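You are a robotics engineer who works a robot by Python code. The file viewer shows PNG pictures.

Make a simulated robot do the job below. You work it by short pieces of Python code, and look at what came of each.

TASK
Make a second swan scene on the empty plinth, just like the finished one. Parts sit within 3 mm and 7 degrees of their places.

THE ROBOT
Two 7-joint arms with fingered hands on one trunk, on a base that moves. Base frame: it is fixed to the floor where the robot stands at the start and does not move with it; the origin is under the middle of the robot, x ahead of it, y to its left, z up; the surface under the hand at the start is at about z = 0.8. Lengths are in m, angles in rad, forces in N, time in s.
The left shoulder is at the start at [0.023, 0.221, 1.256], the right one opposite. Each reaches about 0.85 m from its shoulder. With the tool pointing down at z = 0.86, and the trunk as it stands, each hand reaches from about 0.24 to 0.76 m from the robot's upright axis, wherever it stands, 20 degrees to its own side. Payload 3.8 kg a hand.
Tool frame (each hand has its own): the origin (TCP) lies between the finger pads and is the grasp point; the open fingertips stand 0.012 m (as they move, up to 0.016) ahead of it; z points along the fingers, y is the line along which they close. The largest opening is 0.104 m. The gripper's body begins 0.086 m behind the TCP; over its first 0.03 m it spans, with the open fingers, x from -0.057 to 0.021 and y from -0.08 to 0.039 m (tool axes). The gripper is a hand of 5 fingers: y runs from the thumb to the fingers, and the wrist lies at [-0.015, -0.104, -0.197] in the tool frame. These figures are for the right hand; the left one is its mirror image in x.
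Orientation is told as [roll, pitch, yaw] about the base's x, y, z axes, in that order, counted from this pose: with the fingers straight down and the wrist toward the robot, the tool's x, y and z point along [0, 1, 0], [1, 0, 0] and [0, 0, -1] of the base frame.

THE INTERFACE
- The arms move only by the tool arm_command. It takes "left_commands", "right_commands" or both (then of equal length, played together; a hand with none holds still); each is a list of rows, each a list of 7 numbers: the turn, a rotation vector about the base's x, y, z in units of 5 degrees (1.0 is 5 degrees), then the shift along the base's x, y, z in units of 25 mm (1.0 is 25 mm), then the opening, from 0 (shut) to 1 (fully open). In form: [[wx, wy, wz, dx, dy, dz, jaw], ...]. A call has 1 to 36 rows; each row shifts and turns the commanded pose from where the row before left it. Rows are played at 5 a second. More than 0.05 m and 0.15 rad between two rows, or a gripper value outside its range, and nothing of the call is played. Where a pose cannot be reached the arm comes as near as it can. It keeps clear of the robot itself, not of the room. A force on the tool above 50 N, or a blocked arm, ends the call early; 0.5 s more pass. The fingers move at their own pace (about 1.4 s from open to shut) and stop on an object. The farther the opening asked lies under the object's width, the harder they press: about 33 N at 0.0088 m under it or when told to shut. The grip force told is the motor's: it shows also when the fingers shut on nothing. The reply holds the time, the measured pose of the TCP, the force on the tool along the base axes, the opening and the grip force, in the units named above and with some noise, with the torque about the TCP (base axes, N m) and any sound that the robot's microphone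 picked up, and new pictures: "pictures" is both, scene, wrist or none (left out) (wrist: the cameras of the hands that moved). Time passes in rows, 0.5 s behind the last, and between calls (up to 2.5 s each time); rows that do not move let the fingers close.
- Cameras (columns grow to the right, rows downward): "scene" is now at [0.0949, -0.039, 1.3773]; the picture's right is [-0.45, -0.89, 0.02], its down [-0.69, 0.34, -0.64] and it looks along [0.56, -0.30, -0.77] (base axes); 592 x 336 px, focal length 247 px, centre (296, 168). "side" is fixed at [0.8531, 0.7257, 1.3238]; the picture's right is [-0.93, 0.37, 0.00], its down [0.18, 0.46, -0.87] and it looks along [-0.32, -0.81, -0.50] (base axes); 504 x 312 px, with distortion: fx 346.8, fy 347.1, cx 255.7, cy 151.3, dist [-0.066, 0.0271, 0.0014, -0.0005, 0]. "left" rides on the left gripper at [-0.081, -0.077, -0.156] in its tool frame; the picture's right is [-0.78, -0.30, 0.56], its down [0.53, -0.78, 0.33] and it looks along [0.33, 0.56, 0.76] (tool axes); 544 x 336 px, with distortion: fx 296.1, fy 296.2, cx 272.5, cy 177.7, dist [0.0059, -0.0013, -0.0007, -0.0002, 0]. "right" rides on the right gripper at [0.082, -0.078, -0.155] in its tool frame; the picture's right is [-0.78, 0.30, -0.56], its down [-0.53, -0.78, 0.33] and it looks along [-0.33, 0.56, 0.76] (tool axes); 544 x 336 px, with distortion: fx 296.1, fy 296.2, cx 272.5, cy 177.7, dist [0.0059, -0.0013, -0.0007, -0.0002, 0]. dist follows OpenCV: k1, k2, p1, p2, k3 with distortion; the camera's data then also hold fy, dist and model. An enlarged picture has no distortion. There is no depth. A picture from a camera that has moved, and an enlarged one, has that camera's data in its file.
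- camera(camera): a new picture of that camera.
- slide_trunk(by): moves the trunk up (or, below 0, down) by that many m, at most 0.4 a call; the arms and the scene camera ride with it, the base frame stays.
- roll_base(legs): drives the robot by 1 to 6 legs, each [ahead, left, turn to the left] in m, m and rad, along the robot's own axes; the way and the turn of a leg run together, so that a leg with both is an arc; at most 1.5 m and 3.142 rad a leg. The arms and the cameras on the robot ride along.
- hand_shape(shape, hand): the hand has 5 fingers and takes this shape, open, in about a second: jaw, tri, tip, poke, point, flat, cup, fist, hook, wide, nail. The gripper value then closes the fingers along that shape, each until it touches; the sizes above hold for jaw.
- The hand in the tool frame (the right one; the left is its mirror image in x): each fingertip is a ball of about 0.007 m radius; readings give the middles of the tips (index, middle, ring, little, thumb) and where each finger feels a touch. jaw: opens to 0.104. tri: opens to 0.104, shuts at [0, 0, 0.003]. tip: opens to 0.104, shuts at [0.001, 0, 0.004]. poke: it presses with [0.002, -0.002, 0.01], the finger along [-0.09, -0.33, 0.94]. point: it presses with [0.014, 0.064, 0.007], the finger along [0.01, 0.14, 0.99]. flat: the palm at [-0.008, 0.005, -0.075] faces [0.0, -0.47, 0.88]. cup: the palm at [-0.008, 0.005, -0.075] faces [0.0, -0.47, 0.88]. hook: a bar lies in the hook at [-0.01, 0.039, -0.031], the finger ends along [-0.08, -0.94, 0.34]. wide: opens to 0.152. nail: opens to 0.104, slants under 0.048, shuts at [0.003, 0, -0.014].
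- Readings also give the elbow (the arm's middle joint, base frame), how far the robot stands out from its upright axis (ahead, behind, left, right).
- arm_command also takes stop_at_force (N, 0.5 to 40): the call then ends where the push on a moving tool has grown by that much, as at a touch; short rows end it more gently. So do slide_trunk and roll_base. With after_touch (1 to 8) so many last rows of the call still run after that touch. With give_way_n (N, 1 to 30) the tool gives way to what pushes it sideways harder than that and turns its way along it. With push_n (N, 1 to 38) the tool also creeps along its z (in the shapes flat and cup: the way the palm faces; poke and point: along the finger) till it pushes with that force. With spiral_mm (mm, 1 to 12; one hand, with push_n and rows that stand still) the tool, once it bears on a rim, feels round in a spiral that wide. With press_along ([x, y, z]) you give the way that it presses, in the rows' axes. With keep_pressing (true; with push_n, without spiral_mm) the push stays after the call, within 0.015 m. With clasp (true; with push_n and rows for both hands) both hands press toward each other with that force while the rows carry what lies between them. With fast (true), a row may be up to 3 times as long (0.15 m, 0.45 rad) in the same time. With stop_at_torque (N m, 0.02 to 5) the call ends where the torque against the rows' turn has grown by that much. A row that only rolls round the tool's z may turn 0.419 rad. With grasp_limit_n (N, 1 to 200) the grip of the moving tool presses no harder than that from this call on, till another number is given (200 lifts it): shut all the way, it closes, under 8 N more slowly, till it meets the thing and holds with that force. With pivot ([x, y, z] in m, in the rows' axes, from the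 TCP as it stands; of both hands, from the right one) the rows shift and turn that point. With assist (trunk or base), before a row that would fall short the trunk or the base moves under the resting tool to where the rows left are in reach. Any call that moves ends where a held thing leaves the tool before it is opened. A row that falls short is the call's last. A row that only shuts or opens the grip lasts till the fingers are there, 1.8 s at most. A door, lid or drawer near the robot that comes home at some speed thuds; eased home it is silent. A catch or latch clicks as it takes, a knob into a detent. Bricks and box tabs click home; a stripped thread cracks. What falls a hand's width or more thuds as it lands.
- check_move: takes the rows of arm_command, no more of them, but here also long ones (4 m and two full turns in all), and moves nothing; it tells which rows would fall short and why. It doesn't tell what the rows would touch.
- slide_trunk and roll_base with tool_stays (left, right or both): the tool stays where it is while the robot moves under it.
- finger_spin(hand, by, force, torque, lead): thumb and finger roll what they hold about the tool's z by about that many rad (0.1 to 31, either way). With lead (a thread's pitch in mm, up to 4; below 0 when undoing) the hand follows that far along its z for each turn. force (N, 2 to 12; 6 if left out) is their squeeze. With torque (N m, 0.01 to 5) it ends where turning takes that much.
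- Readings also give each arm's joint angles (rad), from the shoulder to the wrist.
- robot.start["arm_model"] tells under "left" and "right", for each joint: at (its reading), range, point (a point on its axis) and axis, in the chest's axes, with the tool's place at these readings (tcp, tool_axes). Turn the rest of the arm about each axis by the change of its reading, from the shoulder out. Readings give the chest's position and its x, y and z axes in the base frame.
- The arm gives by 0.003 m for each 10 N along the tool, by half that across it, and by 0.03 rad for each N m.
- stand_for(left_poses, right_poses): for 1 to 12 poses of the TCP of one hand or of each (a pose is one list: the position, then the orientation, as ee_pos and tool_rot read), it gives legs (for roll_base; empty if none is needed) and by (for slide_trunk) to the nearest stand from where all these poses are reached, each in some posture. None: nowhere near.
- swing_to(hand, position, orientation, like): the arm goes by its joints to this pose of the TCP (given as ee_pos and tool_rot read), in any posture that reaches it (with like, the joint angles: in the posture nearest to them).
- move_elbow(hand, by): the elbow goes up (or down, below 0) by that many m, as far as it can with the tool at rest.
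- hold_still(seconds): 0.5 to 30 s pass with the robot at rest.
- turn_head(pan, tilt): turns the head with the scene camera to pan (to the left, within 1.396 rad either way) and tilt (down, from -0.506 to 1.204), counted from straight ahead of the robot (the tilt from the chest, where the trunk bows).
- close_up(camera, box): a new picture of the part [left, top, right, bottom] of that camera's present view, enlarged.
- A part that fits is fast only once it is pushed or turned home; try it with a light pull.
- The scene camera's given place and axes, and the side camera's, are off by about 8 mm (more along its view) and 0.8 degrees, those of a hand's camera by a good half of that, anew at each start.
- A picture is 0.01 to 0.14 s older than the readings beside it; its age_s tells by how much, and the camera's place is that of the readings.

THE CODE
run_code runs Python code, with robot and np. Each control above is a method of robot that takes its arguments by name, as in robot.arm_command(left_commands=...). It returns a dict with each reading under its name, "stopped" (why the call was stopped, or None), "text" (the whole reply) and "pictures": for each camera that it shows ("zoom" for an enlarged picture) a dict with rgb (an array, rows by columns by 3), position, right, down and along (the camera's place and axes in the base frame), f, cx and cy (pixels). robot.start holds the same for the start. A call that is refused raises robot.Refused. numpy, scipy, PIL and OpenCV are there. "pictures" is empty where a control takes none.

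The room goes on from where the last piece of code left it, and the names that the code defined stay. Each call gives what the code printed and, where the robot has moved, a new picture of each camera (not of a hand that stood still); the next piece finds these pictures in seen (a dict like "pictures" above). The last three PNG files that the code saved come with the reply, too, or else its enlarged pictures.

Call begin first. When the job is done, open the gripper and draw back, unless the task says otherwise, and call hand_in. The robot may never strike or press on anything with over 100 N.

Request:
begin()

```text
The code runs in /workdir/runs/start0.
time_s: 0.0
left_ee_pos: [0.469, -0.0609, 1.0904]
left_tool_rot: [0.0, 0.0, 0.0]
left_wrist_force: [0.6, 0.4, -0.1]
left_wrist_torque: [-0.02, 0.02, -0.02]
left_finger_gap: 0.1037
left_grip_force: 0.0
left_shape: jaw
left_fingertips: [[-0.0059, 0.0579, 0.0032], [0.0111, 0.059, 0.0043], [0.0277, 0.0601, -0.0005], [0.0432, 0.0568, -0.0187], [0.0001, -0.0598, 0.0024]]
left_joint angles: [1.009, 0.047, -0.901, 1.791, 0.297, -1.943, 0.981]
left_elbow: [0.2728, 0.21, 1.1047]
right_ee_pos: [0.2764, -0.4127, 1.0263]
right_tool_rot: [0.001, -0.001, 0.001]
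right_wrist_force: [0.3, -0.5, 0.3]
right_wrist_torque: [0.0, -0.02, -0.03]
right_finger_gap: 0.1036
right_grip_force: 0.1
right_shape: jaw
right_fingertips: [[0.0063, 0.0579, 0.0021], [-0.0113, 0.0587, 0.0037], [-0.0279, 0.0589, -0.0003], [-0.0421, 0.0568, -0.0185], [0.0006, -0.0592, 0.0018]]
right_joint angles: [0.374, 2.548, -1.023, 2.489, 0.791, -0.016, 1.227]
right_elbow: [-0.0364, -0.405, 1.4775]
trunk travel left (down, up): [-0.328, 0.128]
robot x, y, heading: [-0.0025, -0.0018, 0.001]
stands out: [0.545, 0.316, 0.3, 0.475]
chest position: [-0.017, 0.0002, 1.2567]
chest axes: [[0.999, 0.0, -0.0448], [0.0, 1.0, 0.0001], [0.0448, -0.0001, 0.999]]
head pan, tilt: [-0.471, 0.841]
at 0 s; pictures: scene, right, left, side
```

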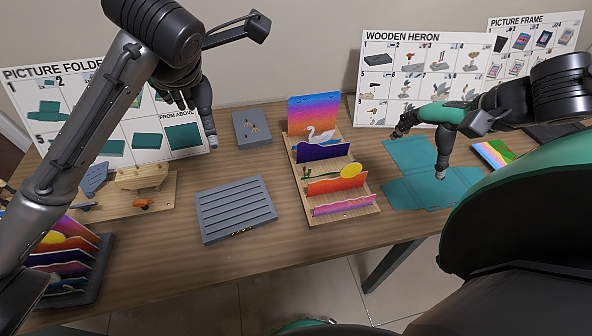

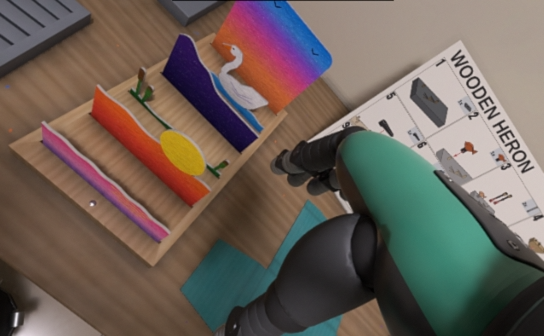

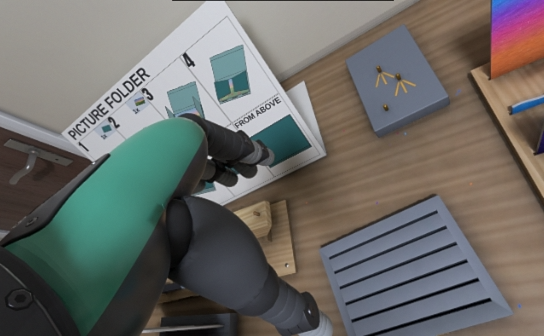

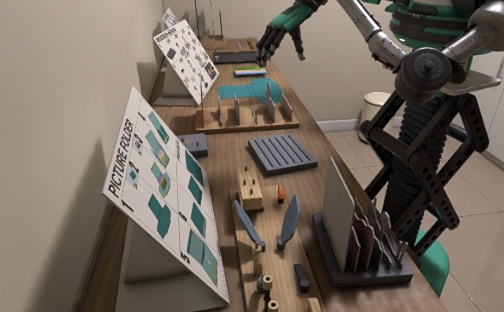

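```python
from PIL import Image
import cv2, json
print(robot.start.keys())
print(robot.start['arm_model'])
def save(p,name,scale=1):
    im=Image.fromarray(p['rgb'] if isinstance(p,dict) else p)
    if scale!=1: im=im.resize((int(im.width*scale),int(im.height*scale)),Image.LANCZOS)
    im.save(name)
r=robot.close_up(camera='scene',box=[250,80,420,240]); z1=r['pictures']['zoom']; print({k:v for k,v in z1.items() if k!='rgb'}, z1['rgb'].shape)
save(z1,'a.png')
r=robot.close_up(camera='scene',box=[0,190,150,330]); save(r['pictures']['zoom'],'b.png')
r=robot.close_up(camera='side',box=[290,140,440,300]); save(r['pictures']['zoom'],'c.png')
print(r['text'])
```

```text
dict_keys(['stopped', 'text', 'time_s', 'left_ee_pos', 'left_tool_rot', 'left_wrist_force', 'left_wrist_torque', 'left_finger_gap', 'left_grip_force', 'left_shape', 'left_fingertips', 'left_joint angles', 'left_elbow', 'right_ee_pos', 'right_tool_rot', 'right_wrist_force', 'right_wrist_torque', 'right_finger_gap', 'right_grip_force', 'right_shape', 'right_fingertips', 'right_joint angles', 'right_elbow', 'trunk travel left (down, up)', 'robot x, y, heading', 'stands out', 'chest position', 'chest axes', 'head pan, tilt', 'pictures', 'arm_model'])
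{'left': {'at': [1.00845, 0.04765, -0.90076, 1.79158, 0.29758, -1.94185, 0.9807], 'range': [[-1.15192, 2.96706], [-0.40143, 2.56563], [-2.56563, 2.56563], [0.03491, 2.51327], [-2.86234, 2.86234], [-2.00713, 2.00713], [-3.00197, 3.00197]], 'point': [[0.0398, 0.1522, 0.0002], [0.0398, 0.2212, 0.0002], [0.1139, 0.2254, -0.0464], [0.2973, 0.212, -0.1403], [0.3418, 0.127, -0.0884], [0.3795, -0.0457, 0.0477], [0.4145, -0.0457, 0.0053]], 'axis': [[0.0, -1.0, 0.0001], [0.5331, 0.0001, 0.8461], [-0.8451, -0.0476, 0.5325], [-0.3928, -0.6204, -0.6788], [-0.1688, 0.7743, -0.6099], [-0.6405, -0.5565, -0.5292], [-0.6369, 0.0, 0.7709]], 'slides': [False, False, False, False, False, False, False], 'tcp': [0.4926, -0.0607, -0.1447], 'tool_axes': [[0.0, 1.0, -0.0001], [0.999, 0.0, 0.0447], [0.0447, -0.0001, -0.999]]}, 'right': {'at': [0.37437, 2.54801, -1.02329, 2.48954, 0.79029, -0.01571, 1.22679], 'range': [[-1.15192, 2.96706], [-0.40143, 2.56563], [-2.56563, 2.56563], [0.03491, 2.51327], [-2.86234, 2.86234], [-2.00713, 2.00713], [-3.00197, 3.00197]], 'point': [[0.0398, -0.1519, 0.0003], [0.0398, -0.221, 0.0003], [0.0133, -0.27, 0.0679], [-0.0292, -0.4052, 0.2181], [0.0481, -0.4303, 0.1454], [0.1911, -0.427, -0.0257], [0.2261, -0.427, -0.0681]], 'axis': [[0.0, -1.0, 0.0001], [-0.9307, 0.0, -0.3658], [-0.3032, -0.5593, 0.7716], [0.6881, 0.4316, 0.5833], [0.641, 0.015, -0.7674], [0.7258, -0.3372, 0.5997], [0.637, 0.0001, -0.7709]], 'slides': [False, False, False, False, False, False, False], 'tcp': [0.3043, -0.4119, -0.2181], 'tool_axes': [[-0.0001, 1.0, 0.0001], [0.999, 0.0001, 0.0448], [0.0448, 0.0001, -0.999]]}}
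{'position': array([ 0.0949, -0.039 ,  1.3773]), 'right': array([-0.4536, -0.891 ,  0.0202]), 'down': array([-0.6932,  0.3384, -0.6363]), 'along': array([ 0.5601, -0.3026, -0.7712]), 'f': 518.9, 'cx': 214.1, 'cy': 184.8, 'age_s': 0.027} (336, 592, 3)
1.91 times; it has an f, cx and cy of its own
at 0 s; pictures: a.png, b.png, c.png
```

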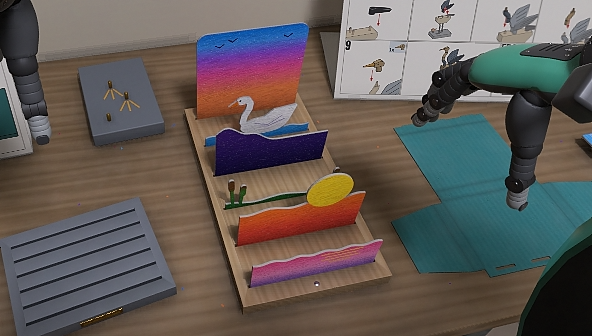

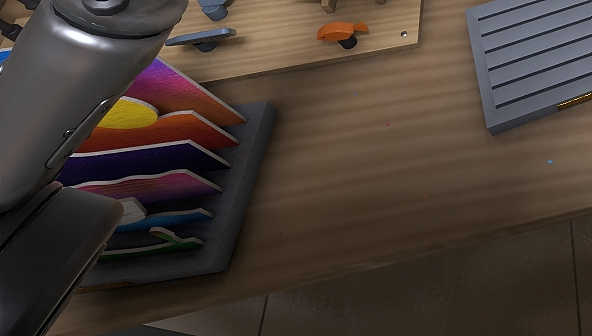

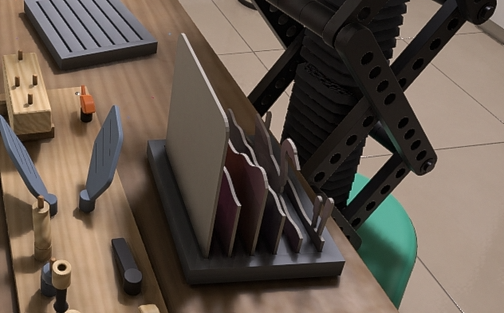

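```python
from scipy.spatial.transform import Rotation as Rot
np.set_printoptions(precision=4,suppress=True)
R0=np.array([[0,1,0],[1,0,0],[0,0,-1.]]).T
def Rm(rpy): return Rot.from_euler('xyz',rpy).as_matrix()@R0
def rpy_of(R): return Rot.from_matrix(R@R0.T).as_euler('xyz')
def ray(p,u,v):
    if p.get('dist') is not None:
        K=np.array([[p['f'],0,p['cx']],[0,p.get('fy',p['f']),p['cy']],[0,0,1]])
        x,y=cv2.undistortPoints(np.array([[[u,v]]],float),K,np.array(p['dist'],float))[0,0]
    else:
        x,y=(u-p['cx'])/p['f'],(v-p['cy'])/p['f']
    d=np.array(p['along'])+x*np.array(p['right'])+y*np.array(p['down'])
    return np.array(p['position']),d/np.linalg.norm(d)
def onz(p,u,v,z):
    o,d=ray(p,u,v); return o+d*(z-o[2])/d[2]
def proj(p,P):
    P=np.atleast_2d(P)-p['position']
    M=np.array([p['right'],p['down'],p['along']]).T
    c=np.linalg.solve(M,P.T).T
    if p.get('dist') is not None:
        K=np.array([[p['f'],0,p['cx']],[0,p.get('fy',p['f']),p['cy']],[0,0,1]])
        return cv2.projectPoints(c,np.zeros(3),np.zeros(3),K,np.array(p['dist'],float))[0][:,0]
    return np.stack([p['cx']+p['f']*c[:,0]/c[:,2],p['cy']+p['f']*c[:,1]/c[:,2]],1)
def tri(obs):
    A=np.zeros((3,3));b=np.zeros(3)
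    rs=[ray(*o) for o in obs]
    for o,d in rs:
        M=np.eye(3)-np.outer(d,d);A+=M;b+=M@o
    X=np.linalg.solve(A,b)
    return X,[float(np.linalg.norm(np.cross(X-o,d))) for o,d in rs]
S0=robot.start['pictures']
sc=S0['scene']
for n,(u,v) in dict(pl_fl=(204,245),pl_fr=(277,219),pl_bl=(196,193),pl_br=(260,175),rack_fl=(310,227),rack_fr=(381,211),rack_bl=(282,133),fin_fr=(97,303),fin_br=(115,235)).items():
    print(n,onz(sc,u,v,0.81))
r=robot.turn_head(pan=0.5,tilt=0.9)
print(r['text'])
```

```text
pl_fl [0.3928 0.0391 0.81  ]
pl_fr [ 0.3785 -0.1421  0.81  ]
pl_bl [0.5478 0.023  0.81  ]
pl_br [ 0.5293 -0.1559  0.81  ]
rack_fl [ 0.3219 -0.2065  0.81  ]
rack_fr [ 0.2787 -0.3957  0.81  ]
rack_bl [ 0.6637 -0.2885  0.81  ]
fin_fr [0.3681 0.2608 0.81  ]
fin_br [0.5118 0.2225 0.81  ]
time_s: 1.6
left_ee_pos: [0.469, -0.0609, 1.0904]
left_tool_rot: [0.0, 0.0, 0.0]
left_wrist_force: [0.3, 0.6, -0.4]
left_wrist_torque: [-0.01, -0.03, -0.04]
left_finger_gap: 0.1037
left_grip_force: 0.2
left_shape: jaw
left_fingertips: [[-0.0059, 0.0579, 0.0032], [0.0111, 0.059, 0.0043], [0.0277, 0.0601, -0.0005], [0.0432, 0.0568, -0.0187], [0.0001, -0.0598, 0.0024]]
left_joint angles: [1.009, 0.047, -0.901, 1.791, 0.297, -1.943, 0.981]
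left_elbow: [0.2728, 0.21, 1.1047]
right_ee_pos: [0.2764, -0.4127, 1.0263]
right_tool_rot: [0.001, -0.001, 0.001]
right_wrist_force: [0.2, -0.5, -0.1]
right_wrist_torque: [0.03, -0.03, -0.01]
right_finger_gap: 0.1036
right_grip_force: 0.0
right_shape: jaw
right_fingertips: [[0.0063, 0.0579, 0.0021], [-0.0113, 0.0587, 0.0037], [-0.0279, 0.0589, -0.0003], [-0.0421, 0.0568, -0.0185], [0.0006, -0.0592, 0.0018]]
right_joint angles: [0.374, 2.548, -1.023, 2.489, 0.791, -0.016, 1.227]
right_elbow: [-0.0364, -0.405, 1.4775]
trunk travel left (down, up): [-0.328, 0.128]
robot x, y, heading: [-0.0025, -0.0018, 0.001]
stands out: [0.545, 0.316, 0.3, 0.475]
chest position: [-0.017, 0.0001, 1.2567]
chest axes: [[0.999, 0.0, -0.0448], [0.0, 1.0, 0.0001], [0.0448, -0.0001, 0.999]]
head pan, tilt: [0.499, 0.899]
at 2 s; pictures: scene, side
```

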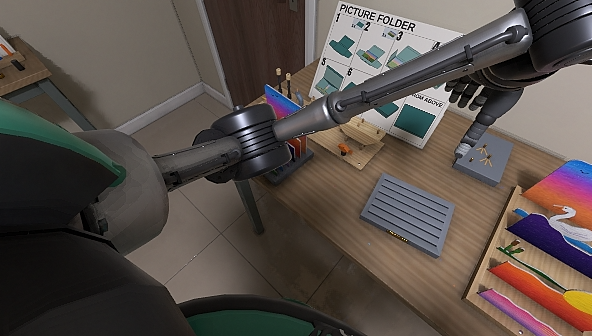

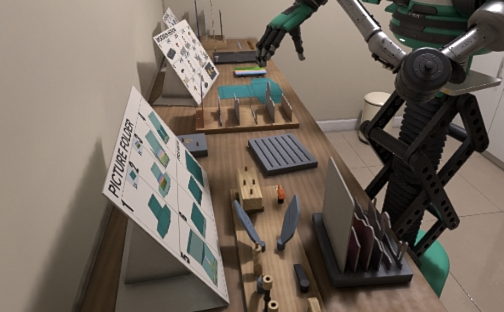

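```python
last={'r':r}
cmd={h:dict(p=np.array(robot.start[h+'_ee_pos']),R=Rm([0,0,0]),g=1.0) for h in('left','right')}
def rows_to(h,p=None,R=None,g=None,step=0.03,astep=0.12,n=None,frm=None):
    c=frm or cmd[h]
    p=c['p'] if p is None else np.array(p,float)
    R=c['R'] if R is None else (Rm(R) if np.shape(R)==(3,) else np.array(R))
    g=c['g'] if g is None else g
    dp=p-c['p']; rv=Rot.from_matrix(R@c['R'].T).as_rotvec()
    if n is None: n=max(1,int(np.ceil(np.linalg.norm(dp)/step-1e-9)),int(np.ceil(np.linalg.norm(rv)/astep-1e-9)))
    row=list(rv/n/np.radians(5))+list(dp/n/0.025)+[float(g)]
    return [list(map(float,row)) for _ in range(n)],dict(p=p,R=R,g=g)
def brief(r,h):
    print(h,'t',r['time_s'],'stop',r['stopped'],'pos',r[h+'_ee_pos'],'rot',r[h+'_tool_rot'],'F',r[h+'_wrist_force'],'T',r[h+'_wrist_torque'],'gap',r[h+'_finger_gap'],'gf',r[h+'_grip_force'])
def sync(h,r=None):
    r=r or last['r']
    cmd[h]['p']=np.array(r[h+'_ee_pos']);cmd[h]['R']=Rm(r[h+'_tool_rot'])
def move(h,p=None,R=None,g=None,step=0.03,astep=0.12,n=None,quiet=False,hold=0,**kw):
    rows,new=rows_to(h,p,R,g,step,astep,n)
    rows+= [[0,0,0,0,0,0,float(new['g'])] for _ in range(hold)]
    while rows:
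        r=robot.arm_command(**{h+'_commands':rows[:36]},**kw); rows=rows[36:]
        last['r']=r
        if r['stopped']: break
    cmd[h]=new
    if r['stopped']: sync(h,r)
    if not quiet: brief(r,h)
    return r
def check(h,p=None,R=None,g=None,**kw):
    rows,new=rows_to(h,p,R,g,**kw)
    print(robot.check_move(**{h+'_commands':rows[:36]})['text'])
check('left',[0.30,0.45,1.12])
check('left',[0.25,0.3,1.10])
```

```text
left hand would fall short: row 11 (row 11: joint 4 at its end (1 is at the shoulder); short by 0.01 m and 0.0 rad; another posture of the arm reaches the last pose; with assist the robot looks for a place from which the rows are in reach)
left fingertips at the last pose, as now bent (base frame): [[0.358, 0.444, 1.117], [0.359, 0.461, 1.116], [0.36, 0.478, 1.12], [0.357, 0.493, 1.139], [0.241, 0.45, 1.118]]
left hand would fall short: row 8, 9, 10, 11, 12, 13, 14, 15 (row 8: joint 4 at its end (1 is at the shoulder); short by 0.014 m and 0.0 rad; the last pose is in reach with the trunk moved by -0.2 m; with assist the robot looks for a place from which the rows are in reach)
left fingertips at the last pose, as now bent (base frame): [[0.308, 0.295, 1.097], [0.309, 0.312, 1.096], [0.31, 0.329, 1.1], [0.307, 0.344, 1.119], [0.191, 0.301, 1.098]]
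at 2 s; pictures: scene, side
```

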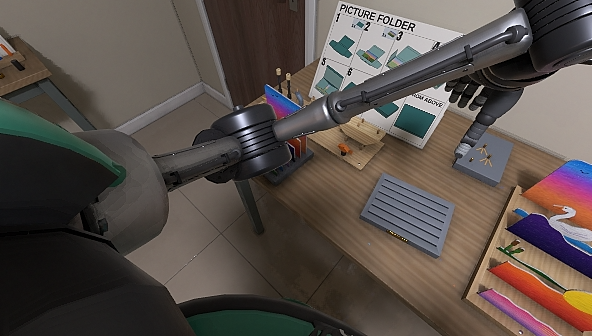

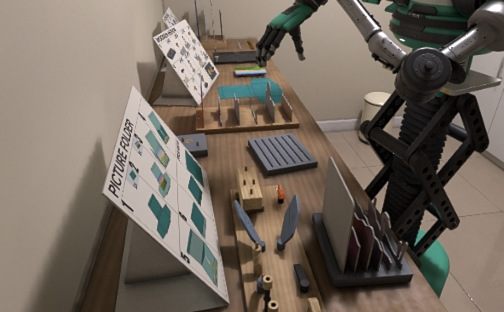

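```python
check('left',[0.40,0.50,1.10])
r=move('left',[0.40,0.50,1.10])
print(r['left_elbow'],r['left_joint angles'])
```

```text
every row is in reach
left fingertips at the last pose, as now bent (base frame): [[0.458, 0.494, 1.097], [0.459, 0.511, 1.096], [0.46, 0.528, 1.1], [0.457, 0.543, 1.119], [0.341, 0.5, 1.098]]
left t 6.0 stop None pos [0.4007, 0.4993, 1.1009] rot [-0.001, 0.0, 0.0] F [-1.0, 0.2, 0.0] T [-0.01, 0.02, -0.05] gap 0.1036 gf 0.1
[0.0259, 0.4795, 1.1128] [-0.096, 1.007, 0.707, 1.929, 1.154, -1.562, -0.03]
at 6 s; pictures: scene, left, side
```

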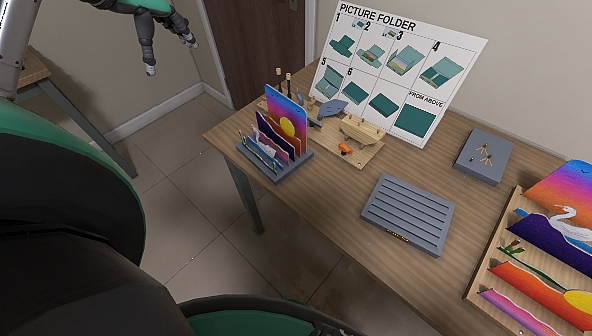

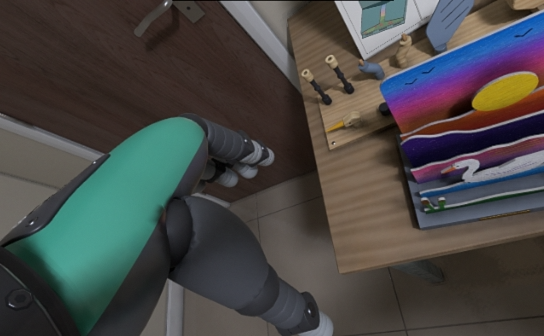

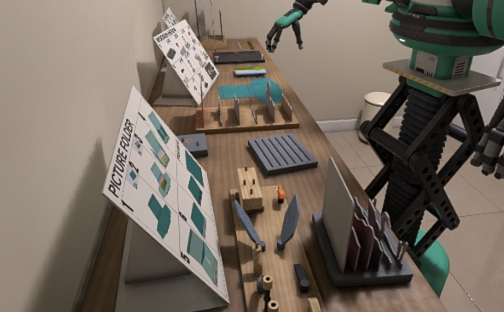

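```python
P={}
def zoom(cam,box,name=None,key=None):
    r=robot.close_up(camera=cam,box=[int(b) for b in box]); p=r['pictures']['zoom']
    if name: save(p,name,2)
    if key: P[key]=p
    return p
zoom('scene',[215,80,335,190],'a.png','fin_s1')
zoom('left',[370,20,544,240],'b.png','fin_l1')
zoom('scene',[345,165,470,265],'c.png','pl_s1')
```

```text
at 6 s; pictures: a.png, b.png, c.png
```

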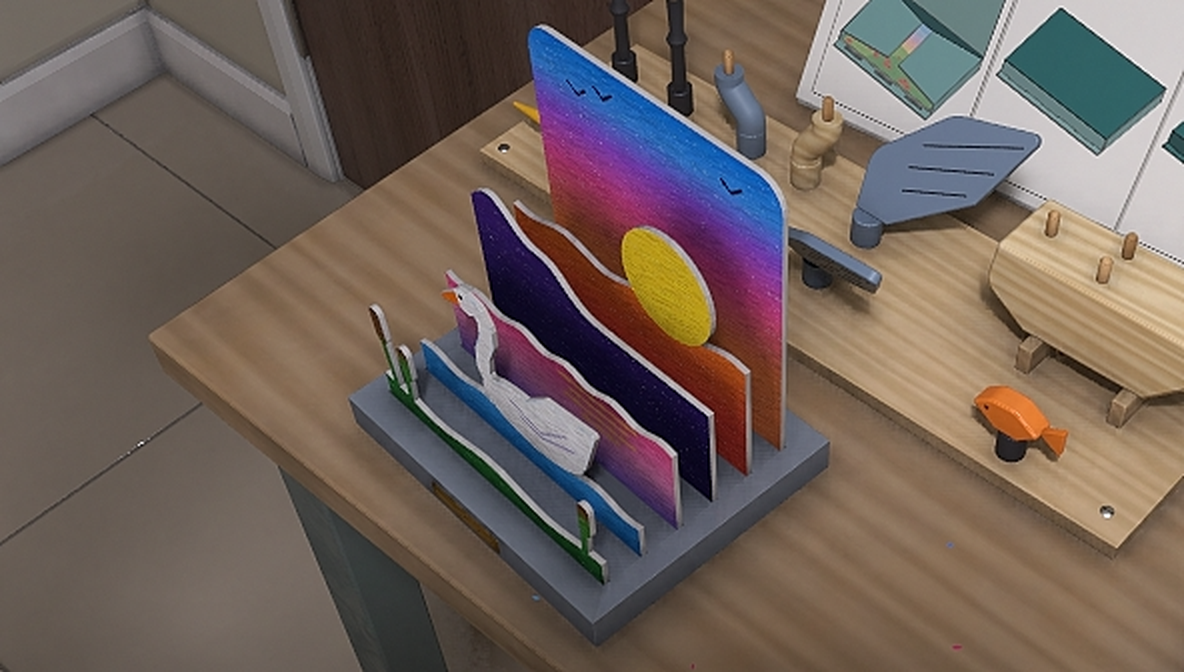

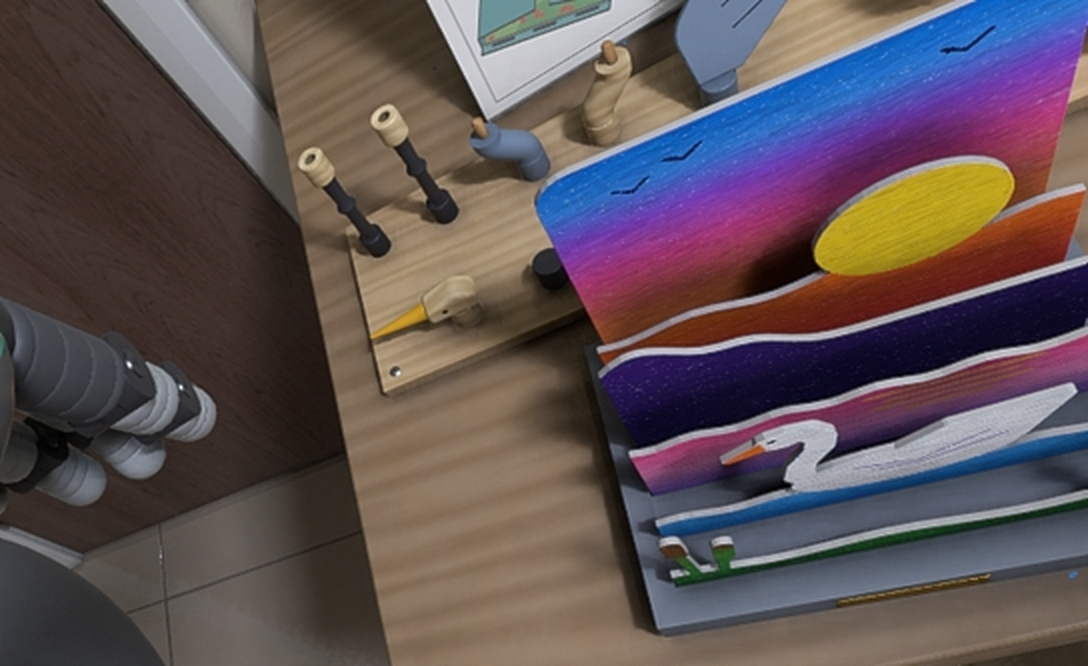

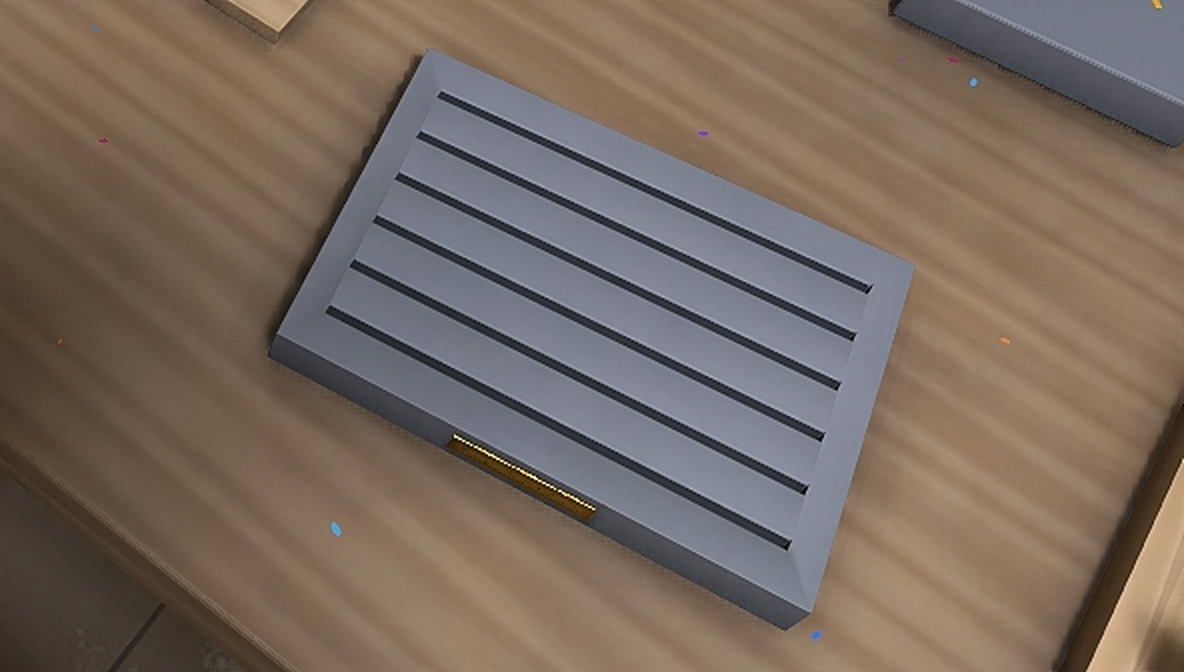

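```python
views=[]
def snap(h,tag='',name=None):
    r=robot.camera(camera=h)
    p=dict(r['pictures'][h]); 
    rr=r if (h+'_ee_pos') in r else last['r']
    p['hp']=np.array(rr[h+'_ee_pos']);p['hR']=Rm(rr[h+'_tool_rot']);p['h']=h;p['tag']=tag
    views.append(p)
    if name: save(p,name,2)
    return p
r=robot.camera(camera='right'); print(r.keys()); print({k:v for k,v in r['pictures']['right'].items() if k!='rgb'})
for p,R in [([0.40,-0.30,1.05],[0,0,0]),([0.42,-0.12,1.0],[0,0,0]),([0.45,-0.06,0.95],[0,0,0]),([0.42,-0.12,1.0],[0,0,0.5]),([0.42,-0.12,1.0],[0,0,-0.5])]:
    check('right',p,R)
r=robot.turn_head(pan=-0.3,tilt=0.9)
```

```text
dict_keys(['stopped', 'text', 'taken', 'pictures'])
{'position': array([ 0.2002, -0.3307,  1.1799]), 'right': array([ 0.2964, -0.7765,  0.556 ]), 'down': array([-0.7767, -0.5348, -0.3326]), 'along': array([ 0.5557, -0.3333, -0.7616]), 'f': 296.1, 'cx': 272.5, 'cy': 177.7, 'fy': 296.2, 'dist': array([ 0.0059, -0.0013, -0.0007, -0.0002,  0.    ]), 'model': 'radial', 'age_s': 0.033}
every row is in reach
right fingertips at the last pose, as now bent (base frame): [[0.459, -0.293, 1.047], [0.46, -0.31, 1.046], [0.46, -0.327, 1.05], [0.458, -0.342, 1.069], [0.342, -0.299, 1.048]]
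right hand would fall short: row 1, 2, 3, 4, 5, 6, 7, 8 (row 1: joint 4 at its end (1 is at the shoulder); short by 0.011 m and 0.0 rad; another posture of the arm reaches the last pose; with assist the robot looks for a place from which the rows are in reach)
right fingertips at the last pose, as now bent (base frame): [[0.479, -0.113, 0.997], [0.48, -0.13, 0.996], [0.48, -0.147, 1.0], [0.478, -0.162, 1.019], [0.362, -0.119, 0.998]]
right hand would fall short: row 1, 2, 3, 4, 5, 6, 7 (row 1: joint 4 at its end (1 is at the shoulder); short by 0.01 m and 0.0 rad; another posture of the arm reaches the last pose; with assist the robot looks for a place from which the rows are in reach)
right fingertips at the last pose, as now bent (base frame): [[0.509, -0.053, 0.946], [0.51, -0.07, 0.945], [0.51, -0.087, 0.949], [0.508, -0.102, 0.968], [0.392, -0.059, 0.947]]
right hand would fall short: row 2, 3, 5 (row 2: joint 4 at its end (1 is at the shoulder); short by 0.03 m and 0.052 rad; another posture of the arm reaches the last pose; with assist the robot looks for a place from which the rows are in reach)
right fingertips at the last pose, as now bent (base frame): [[0.469, -0.086, 0.997], [0.478, -0.101, 0.996], [0.487, -0.116, 1.0], [0.492, -0.13, 1.019], [0.37, -0.148, 0.998]]
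right hand would fall short: row 1, 2, 3, 4, 5, 6, 7, 8, 9, 10, 11 (row 1: joint 4 at its end (1 is at the shoulder); short by 0.017 m and 0.017 rad; another posture of the arm reaches the last pose; with assist the robot looks for a place from which the rows are in reach)
right fingertips at the last pose, as now bent (base frame): [[0.475, -0.142, 0.997], [0.468, -0.157, 0.996], [0.46, -0.172, 1.0], [0.451, -0.185, 1.019], [0.37, -0.091, 0.998]]
at 8 s; pictures: scene, side
```

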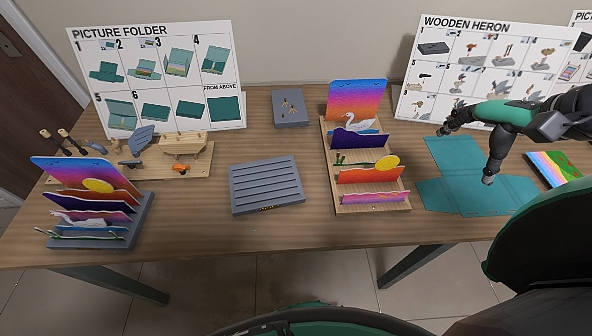

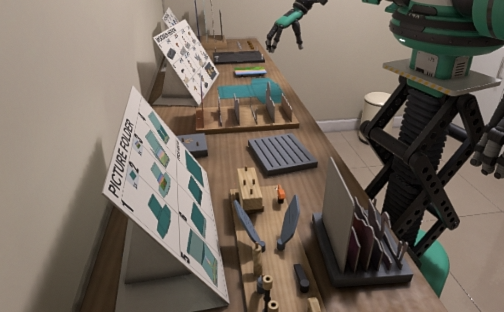

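```python
P['s2']=robot.camera(camera='scene')['pictures']['scene']
zoom('scene',[300,70,430,150],'a.png','rack_s2a')
zoom('scene',[305,140,435,220],'b.png','rack_s2b')
zoom('side',[190,85,310,145],'c.png','rack_side')
zoom('scene',[215,148,320,222],None,'pl_s2')
zoom('scene',[20,150,165,258],None,'fin_s2')
```

```text
at 8 s; pictures: a.png, b.png, c.png
```

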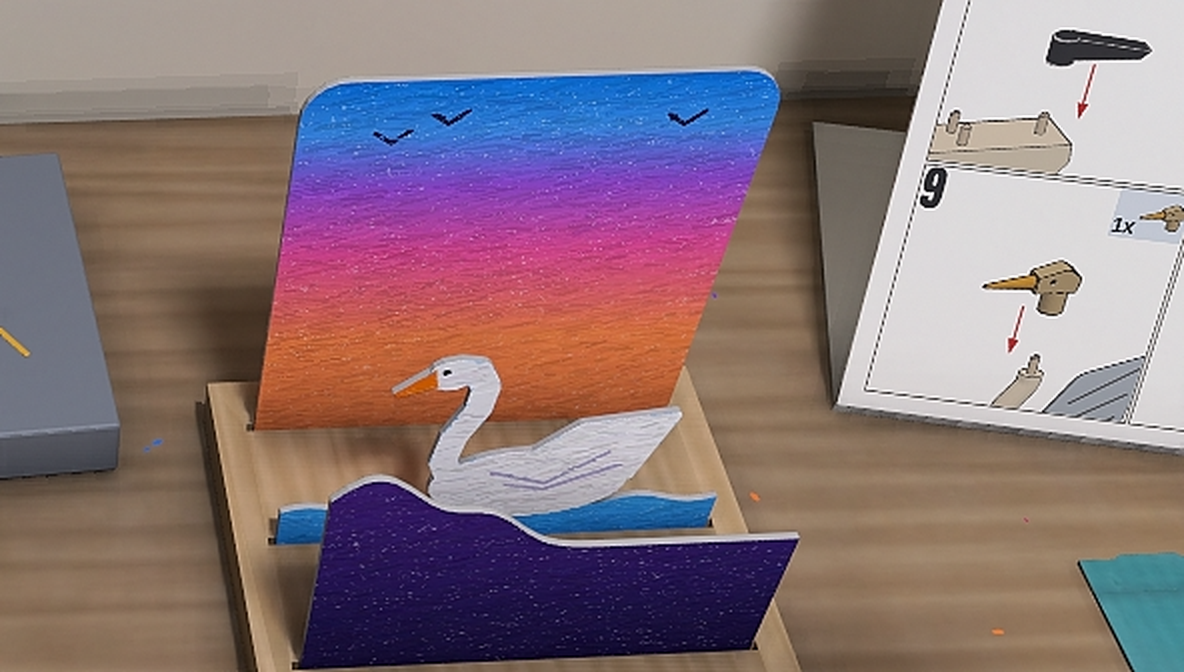

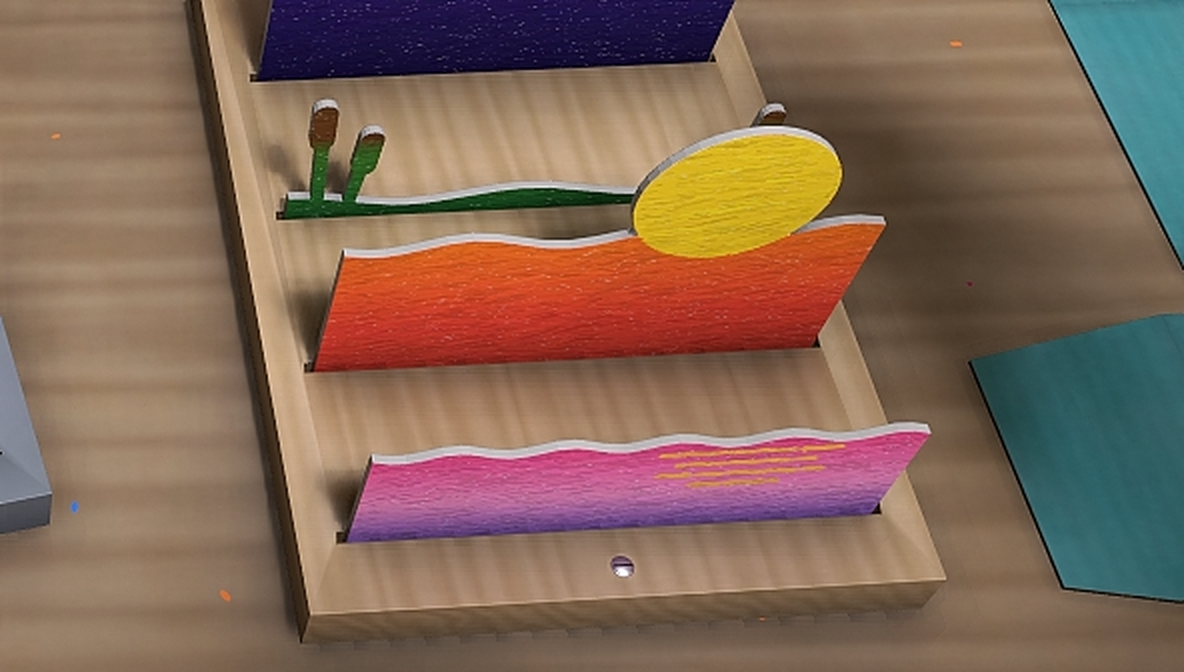

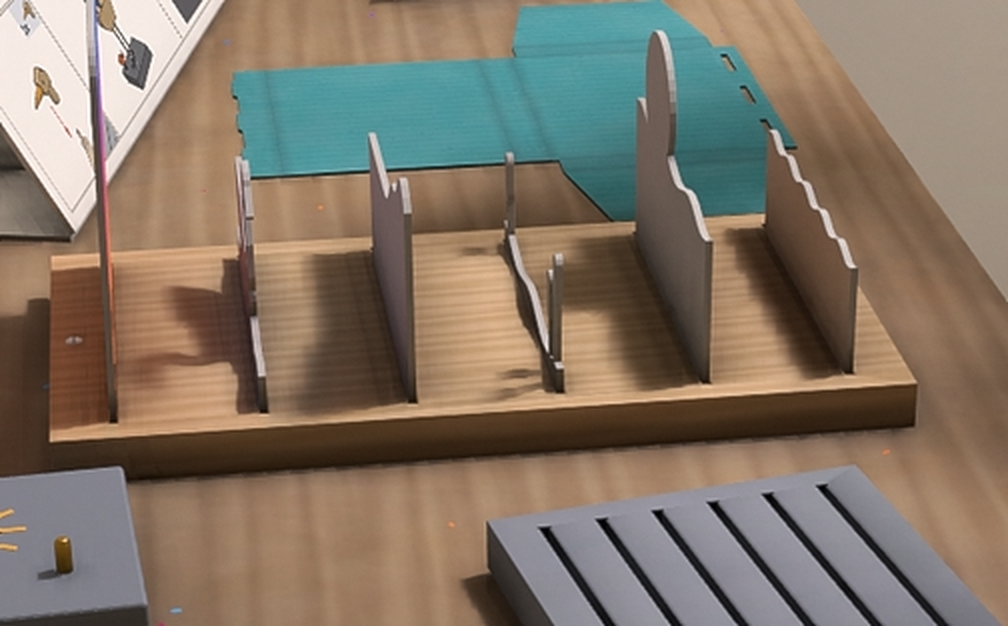

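```python
r=move('right',[0.42,-0.30,1.05]); print(r['right_joint angles'],r['right_elbow'])
snap('right','a','a.png')
check('right',[0.44,-0.12,1.02])
check('right',[0.44,-0.02,1.0])
```

```text
right t 9.5 stop None pos [0.4201, -0.2995, 1.0497] rot [0.001, -0.001, 0.001] F [-0.5, 0.3, -0.5] T [0.01, -0.02, 0.0] gap 0.1039 gf 0.1
[-0.112, 2.29, -0.113, 2.302, 1.19, -0.492, 1.243] [0.0822, -0.4452, 1.4388]
every row is in reach
right fingertips at the last pose, as now bent (base frame): [[0.499, -0.113, 1.017], [0.5, -0.13, 1.016], [0.5, -0.147, 1.02], [0.498, -0.162, 1.039], [0.382, -0.119, 1.018]]
right hand would fall short: row 9, 10 (row 9: joint 1, 2 at its end (1 is at the shoulder); short by 0.004 m and 0.0 rad; another posture of the arm reaches the last pose; with assist the robot looks for a place from which the rows are in reach)
right fingertips at the last pose, as now bent (base frame): [[0.499, -0.013, 0.997], [0.5, -0.03, 0.996], [0.5, -0.047, 1.0], [0.498, -0.062, 1.019], [0.382, -0.019, 0.998]]
at 10 s; pictures: scene, right, side, a.png
```

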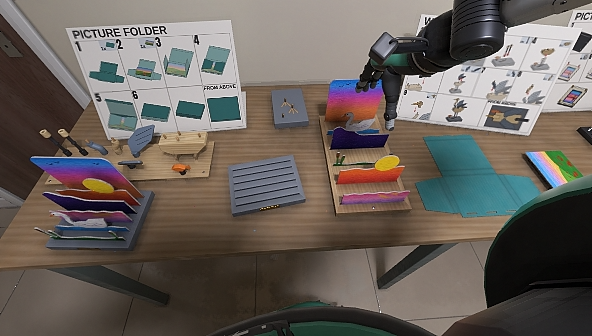

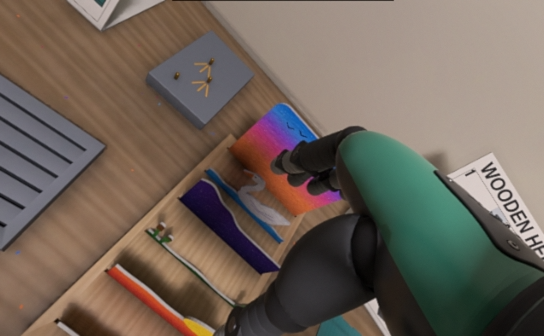

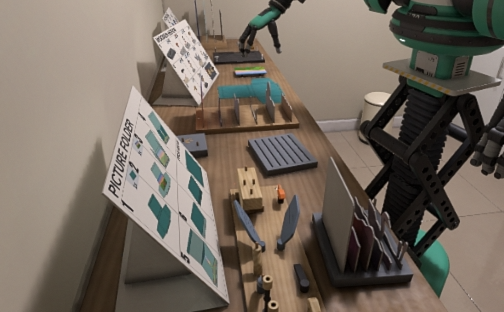

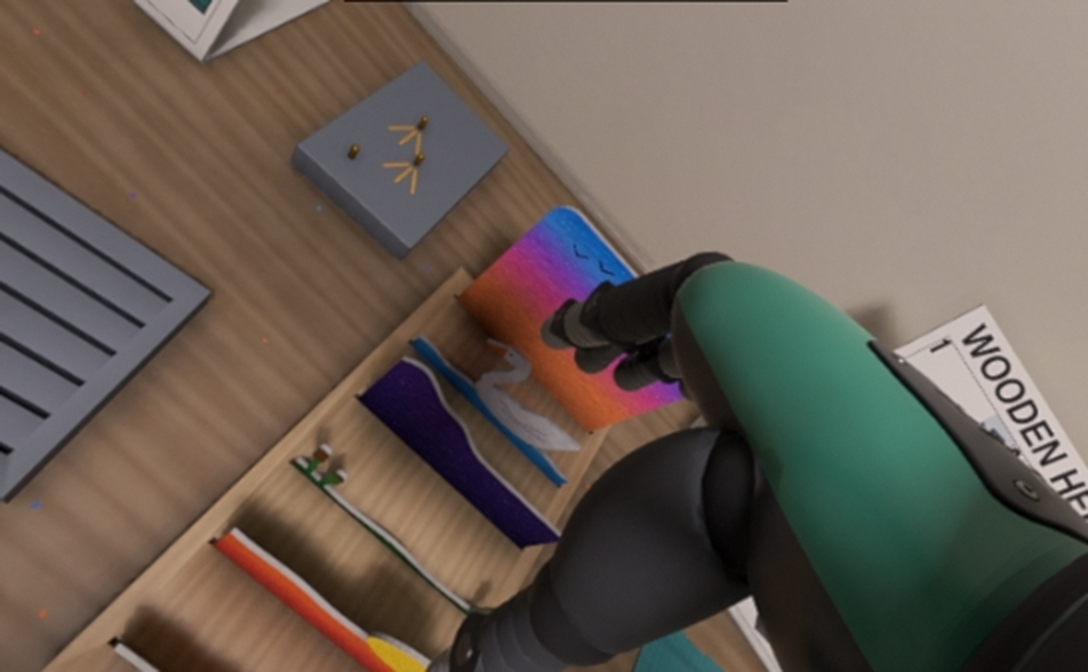

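```python
r=robot.move_elbow(hand='right',by=-0.12); last['r']=r; brief(r,'right'); print(r['right_joint angles'],r['right_elbow'])
for p,R in [([0.42,-0.15,1.0],[0,0,0]),([0.42,-0.06,0.95],[0,0,0]),([0.42,-0.06,0.95],[0,0,0.5]),([0.42,-0.1,0.98],[0,0,-0.4]),([0.32,-0.30,0.95],[0,0,-0.23]),([0.62,-0.36,1.05],[0,0,-0.23])]:
    rows,_=rows_to('right',p,R); print(p,R,robot.check_move(right_commands=rows)['text'].split('\n')[0])
```

```text
right t 10.9 stop None pos [0.4205, -0.2996, 1.0496] rot [0.001, -0.001, 0.001] F [-0.5, 0.2, 0.4] T [-0.03, 0.02, -0.02] gap 0.1039 gf 0.0
[-0.031, 1.806, -0.024, 2.304, 1.145, -0.899, 0.97] [0.0588, -0.5057, 1.3199]
[0.42, -0.15, 1.0] [0, 0, 0] every row is in reach
[0.42, -0.06, 0.95] [0, 0, 0] right hand would fall short: row 9 (row 9: joint 1, 2 at its end (1 is at the shoulder); short by 0.017 m and 0.0 rad; another posture of the arm reaches the last pose; with assist the robot looks for a place from which the rows are in reach)
[0.42, -0.06, 0.95] [0, 0, 0.5] every row is in reach
[0.42, -0.1, 0.98] [0, 0, -0.4] every row is in reach
[0.32, -0.3, 0.95] [0, 0, -0.23] right hand would fall short: row 4, 5 (row 4: joint 4 at its end (1 is at the shoulder); short by 0.018 m and 0.035 rad; the last pose is in reach with the trunk moved by 0.05 m; with assist the robot looks for a place from which the rows are in reach)
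[0.62, -0.36, 1.05] [0, 0, -0.23] every row is in reach
at 11 s; pictures: scene, side
```

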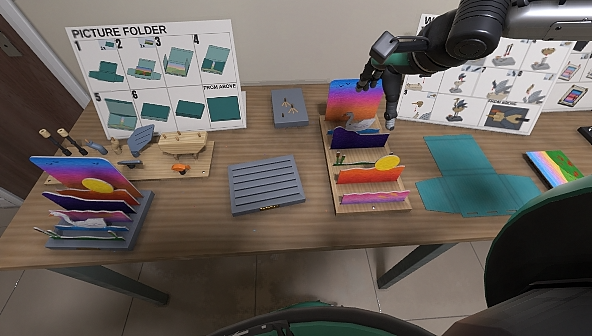

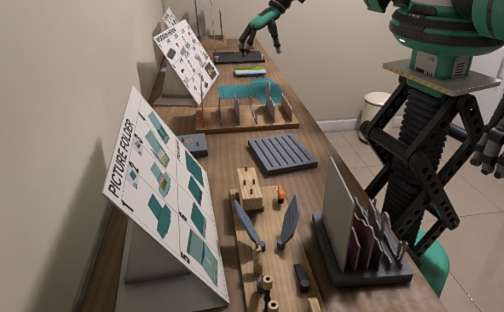

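```python
r=robot.slide_trunk(by=0.07); last['r']=r; brief(r,'right'); brief(r,'left'); sync('right'); sync('left')
cmd['right']['R']=Rm([0,0,0]);cmd['left']['R']=Rm([0,0,0])
r=move('right',[0.43,-0.30,1.05])
r=robot.move_elbow(hand='right',by=-0.15); last['r']=r; brief(r,'right'); print(r['right_joint angles'],r['right_elbow'],r['chest position'],r['chest axes'])
def chk(h,lst):
    rows=[];c=None
    for p,R in lst:
        rr,c=rows_to(h,p,R,frm=c,step=0.05,astep=0.15); rows+=rr
    print(len(rows),robot.check_move(**{h+'_commands':rows[:36]})['text'].split('\n')[0])
chk('right',[([0.42,-0.06,0.95],[0,0,0]),([0.42,-0.06,0.84],[0,0,-0.08])])
chk('right',[([0.33,-0.30,0.97],[0,0,-0.23]),([0.33,-0.30,0.85],[0,0,-0.23])])
chk('right',[([0.62,-0.37,1.05],[0,0,-0.23]),([0.62,-0.37,0.93],[0,0,-0.23])])
```

```text
right t 12.3 stop None pos [0.4216, -0.2995, 1.1182] rot [0.001, 0.001, 0.001] F [-0.1, 0.7, -0.4] T [0.0, -0.02, 0.02] gap 0.1039 gf 0.1
left t 12.3 stop None pos [0.4005, 0.4982, 1.1696] rot [0.0, 0.002, 0.0] F [-0.1, -0.1, -0.2] T [-0.01, 0.01, 0.01] gap 0.1036 gf 0.1
right t 13.5 stop None pos [0.4301, -0.3007, 1.051] rot [0.001, -0.001, 0.001] F [0.9, -0.3, 0.2] T [0.0, 0.0, 0.03] gap 0.1039 gf 0.1
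right t 15.1 stop None pos [0.4291, -0.3001, 1.0482] rot [0.0, 0.003, 0.0] F [-0.4, 0.2, -1.2] T [0.02, -0.02, 0.02] gap 0.1039 gf 0.1
[-0.958, 1.709, 0.689, 2.201, 0.906, -0.876, 1.019] [0.0726, -0.5076, 1.3378] [-0.0266, -0.0006, 1.3247] [[0.9999, 0.0, -0.0113], [0.0, 1.0, -0.0001], [0.0113, 0.0001, 0.9999]]
9 right hand would fall short: row 5, 6, 7, 8, 9 (row 5: joint 1, 2 at its end (1 is at the shoulder); short by 0.025 m and 0.0 rad; another posture of the arm reaches the last pose; with assist the robot looks for a place from which the rows are in reach)
6 every row is in reach
8 right hand would fall short: row 7, 8 (row 7: joint 1, 2 at its end (1 is at the shoulder); short by 0.029 m and 0.0 rad; another posture of the arm reaches the last pose; with assist the robot looks for a place from which the rows are in reach)
at 15 s; pictures: scene, right, left, side
```

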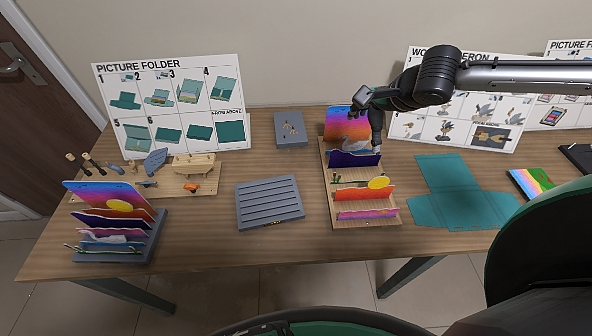

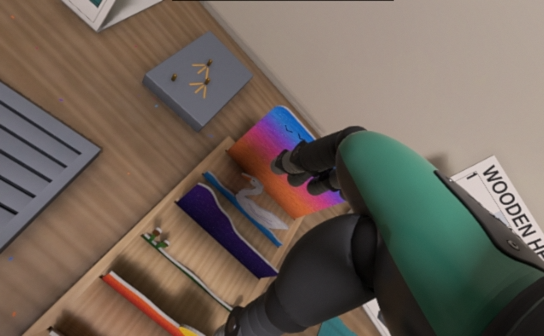

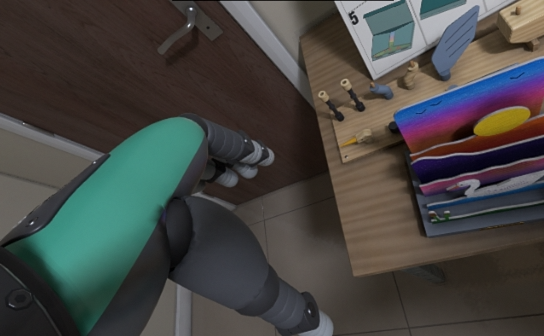

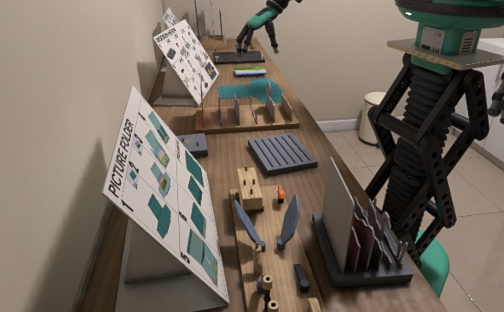

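```python
from scipy.optimize import least_squares
AM=robot.start['arm_model']
def fk(h,q,r=None,allpts=False):
    r=r or last['r']; m=AM[h]
    T=np.eye(4); pts=[]
    for i in range(7):
        a=np.array(m['axis'][i]);a/=np.linalg.norm(a);p=np.array(m['point'][i])
        pts.append((T@np.r_[p,1])[:3])
        Ri=Rot.from_rotvec(a*(q[i]-m['at'][i])).as_matrix()
        Ti=np.eye(4);Ti[:3,:3]=Ri;Ti[:3,3]=p-Ri@p
        T=T@Ti
    C=np.array(r['chest axes']).T;c=np.array(r['chest position'])
    p=c+C@((T@np.r_[m['tcp'],1])[:3]);R=C@T[:3,:3]@np.array(m['tool_axes']).T
    if allpts: return p,R,[c+C@x for x in pts]
    return p,R
def ik(h,p,R,q0,w=0.01):
    R=Rm(R) if np.shape(R)==(3,) else R
    rg=np.array(AM[h]['range'])
    def f(q):
        pp,RR=fk(h,q); return np.r_[(pp-p)*10,Rot.from_matrix(RR@R.T).as_rotvec(),w*(q-q0)]
    s=least_squares(f,np.clip(q0,rg[:,0]+.06,rg[:,1]-.06),bounds=(rg[:,0]+.05,rg[:,1]-.05))
    return s.x,np.linalg.norm(s.fun[:6])
q=np.array(last['r']['right_joint angles']); print(fk('right',q))
for q0 in ([0.3,0.9,0.0,1.9,0.8,-1.5,0.3],[0.0,1.0,0.7,1.9,1.1,-1.5,0]):
  q0=np.array(q0)
  for p,R in [([0.43,-0.30,1.05],[0,0,0]),([0.42,-0.06,0.95],[0,0,0]),([0.42,-0.06,0.84],[0,0,-0.08]),([0.33,-0.30,0.97],[0,0,-0.23]),([0.33,-0.30,0.85],[0,0,-0.23]),([0.62,-0.37,1.05],[0,0,-0.23]),([0.62,-0.37,0.93],[0,0,-0.23])]:
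    qq,e=ik('right',np.array(p),R,q0); print(p,qq.round(2),round(e,4),fk('right',qq,allpts=True)[2][3].round(2))
```

```text
(array([ 0.429 , -0.3008,  1.0491]), array([[-0.0004,  1.    , -0.004 ],
       [ 1.    ,  0.0004, -0.0007],
       [-0.0007, -0.0041, -1.    ]]))
[0.43, -0.3, 1.05] [ 0.02  0.82  0.02  2.2   0.65 -1.42  0.44] 0.0001 [ 0.04 -0.44  1.13]
[0.42, -0.06, 0.95] [ 0.23  0.35 -0.71  2.02 -0.03 -1.48  0.78] 0.0002 [ 0.1  -0.3   1.06]
[0.42, -0.06, 0.84] [ 0.11  0.27 -0.71  1.75 -0.22 -1.21  0.88] 0.0003 [ 0.06 -0.28  1.04]
[0.33, -0.3, 0.97] [-0.52  0.58  0.16  2.43  0.26 -1.3   0.58] 0.0002 [-0.08 -0.39  1.1 ]
[0.33, -0.3, 0.85] [-0.53  0.51 -0.01  2.12  0.07 -0.96  0.62] 0.0003 [-0.09 -0.36  1.09]
[0.62, -0.37, 1.05] [ 0.73  0.58 -0.29  1.32  0.47 -1.31  0.32] 0.0001 [ 0.2  -0.38  1.16]
[0.62, -0.37, 0.93] [ 0.62  0.5  -0.31  1.12  0.4  -1.02  0.31] 0.0001 [ 0.19 -0.35  1.13]
[0.43, -0.3, 1.05] [ 0.02  0.73  0.05  2.2   0.61 -1.47  0.37] 0.0002 [ 0.05 -0.42  1.11]
[0.42, -0.06, 0.95] [ 0.11  0.19 -0.58  2.02 -0.15 -1.47  0.6 ] 0.0003 [ 0.07 -0.26  1.04]
[0.42, -0.06, 0.84] [-0.02  0.09 -0.52  1.75 -0.33 -1.15  0.67] 0.0004 [ 0.03 -0.23  1.03]
[0.33, -0.3, 0.97] [-0.51  0.52  0.17  2.43  0.24 -1.32  0.52] 0.0003 [-0.09 -0.37  1.09]
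[0.33, -0.3, 0.85] [-0.52  0.28  0.09  2.12  0.07 -0.98  0.36] 0.0003 [-0.1  -0.3   1.07]
[0.62, -0.37, 1.05] [ 0.7   0.46 -0.13  1.32  0.33 -1.35  0.22] 0.0002 [ 0.2  -0.35  1.14]
[0.62, -0.37, 0.93] [ 0.59  0.37 -0.09  1.12  0.26 -1.06  0.17] 0.0002 [ 0.19 -0.32  1.11]
at 15 s; pictures: none, as the robot has not moved
```

```python
r=move('right',[0.45,-0.25,1.10])
q=np.array(r['right_joint angles'])
qq,e=ik('right',np.array([0.45,-0.25,1.10]),[0,0,0],np.array([0.1,0.9,0.0,2.1,0.7,-1.42,0.44])); print(q,qq,e)
path=np.array([fk('right',q+(qq-q)*t)[0] for t in np.linspace(0,1,9)]); print(path)
if path[:,2].min()>1.04 and path[:,0].max()<0.56:
    r=robot.swing_to(hand='right',position=[0.45,-0.25,1.10],orientation=[0,0,0],like=[float(x) for x in qq]); last['r']=r; brief(r,'right'); print(r['right_joint angles'],r['right_elbow'])
```

```text
right t 16.2 stop None pos [0.4499, -0.2511, 1.101] rot [-0.001, 0.001, -0.001] F [0.5, -0.4, -0.6] T [0.01, 0.04, -0.01] gap 0.1039 gf 0.0
[-0.826  1.948  0.665  2.194  1.038 -0.911  1.169] [ 0.3115  0.7806 -0.1937  2.1969  0.6257 -1.5913  0.5507] 7.201823992486932e-05
[[ 0.4508 -0.2508  1.1015]
 [ 0.4508 -0.3112  1.1126]
 [ 0.443  -0.3549  1.1153]
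 [ 0.4334 -0.3799  1.1101]
 [ 0.4266 -0.3856  1.1002]
 [ 0.4255 -0.373   1.09  ]
 [ 0.4304 -0.3441  1.0841]
 [ 0.4396 -0.3019  1.0866]
 [ 0.45   -0.25    1.1   ]]
right t 18.9 stop None pos [0.4503, -0.2502, 1.0998] rot [-0.001, 0.001, 0.0] F [0.3, -0.2, 0.2] T [0.04, 0.01, 0.02] gap 0.1039 gf 0.0
[0.323, 0.784, -0.199, 2.196, 0.628, -1.595, 0.552] [0.1064, -0.4223, 1.1371]
at 19 s; pictures: scene, right, side
```

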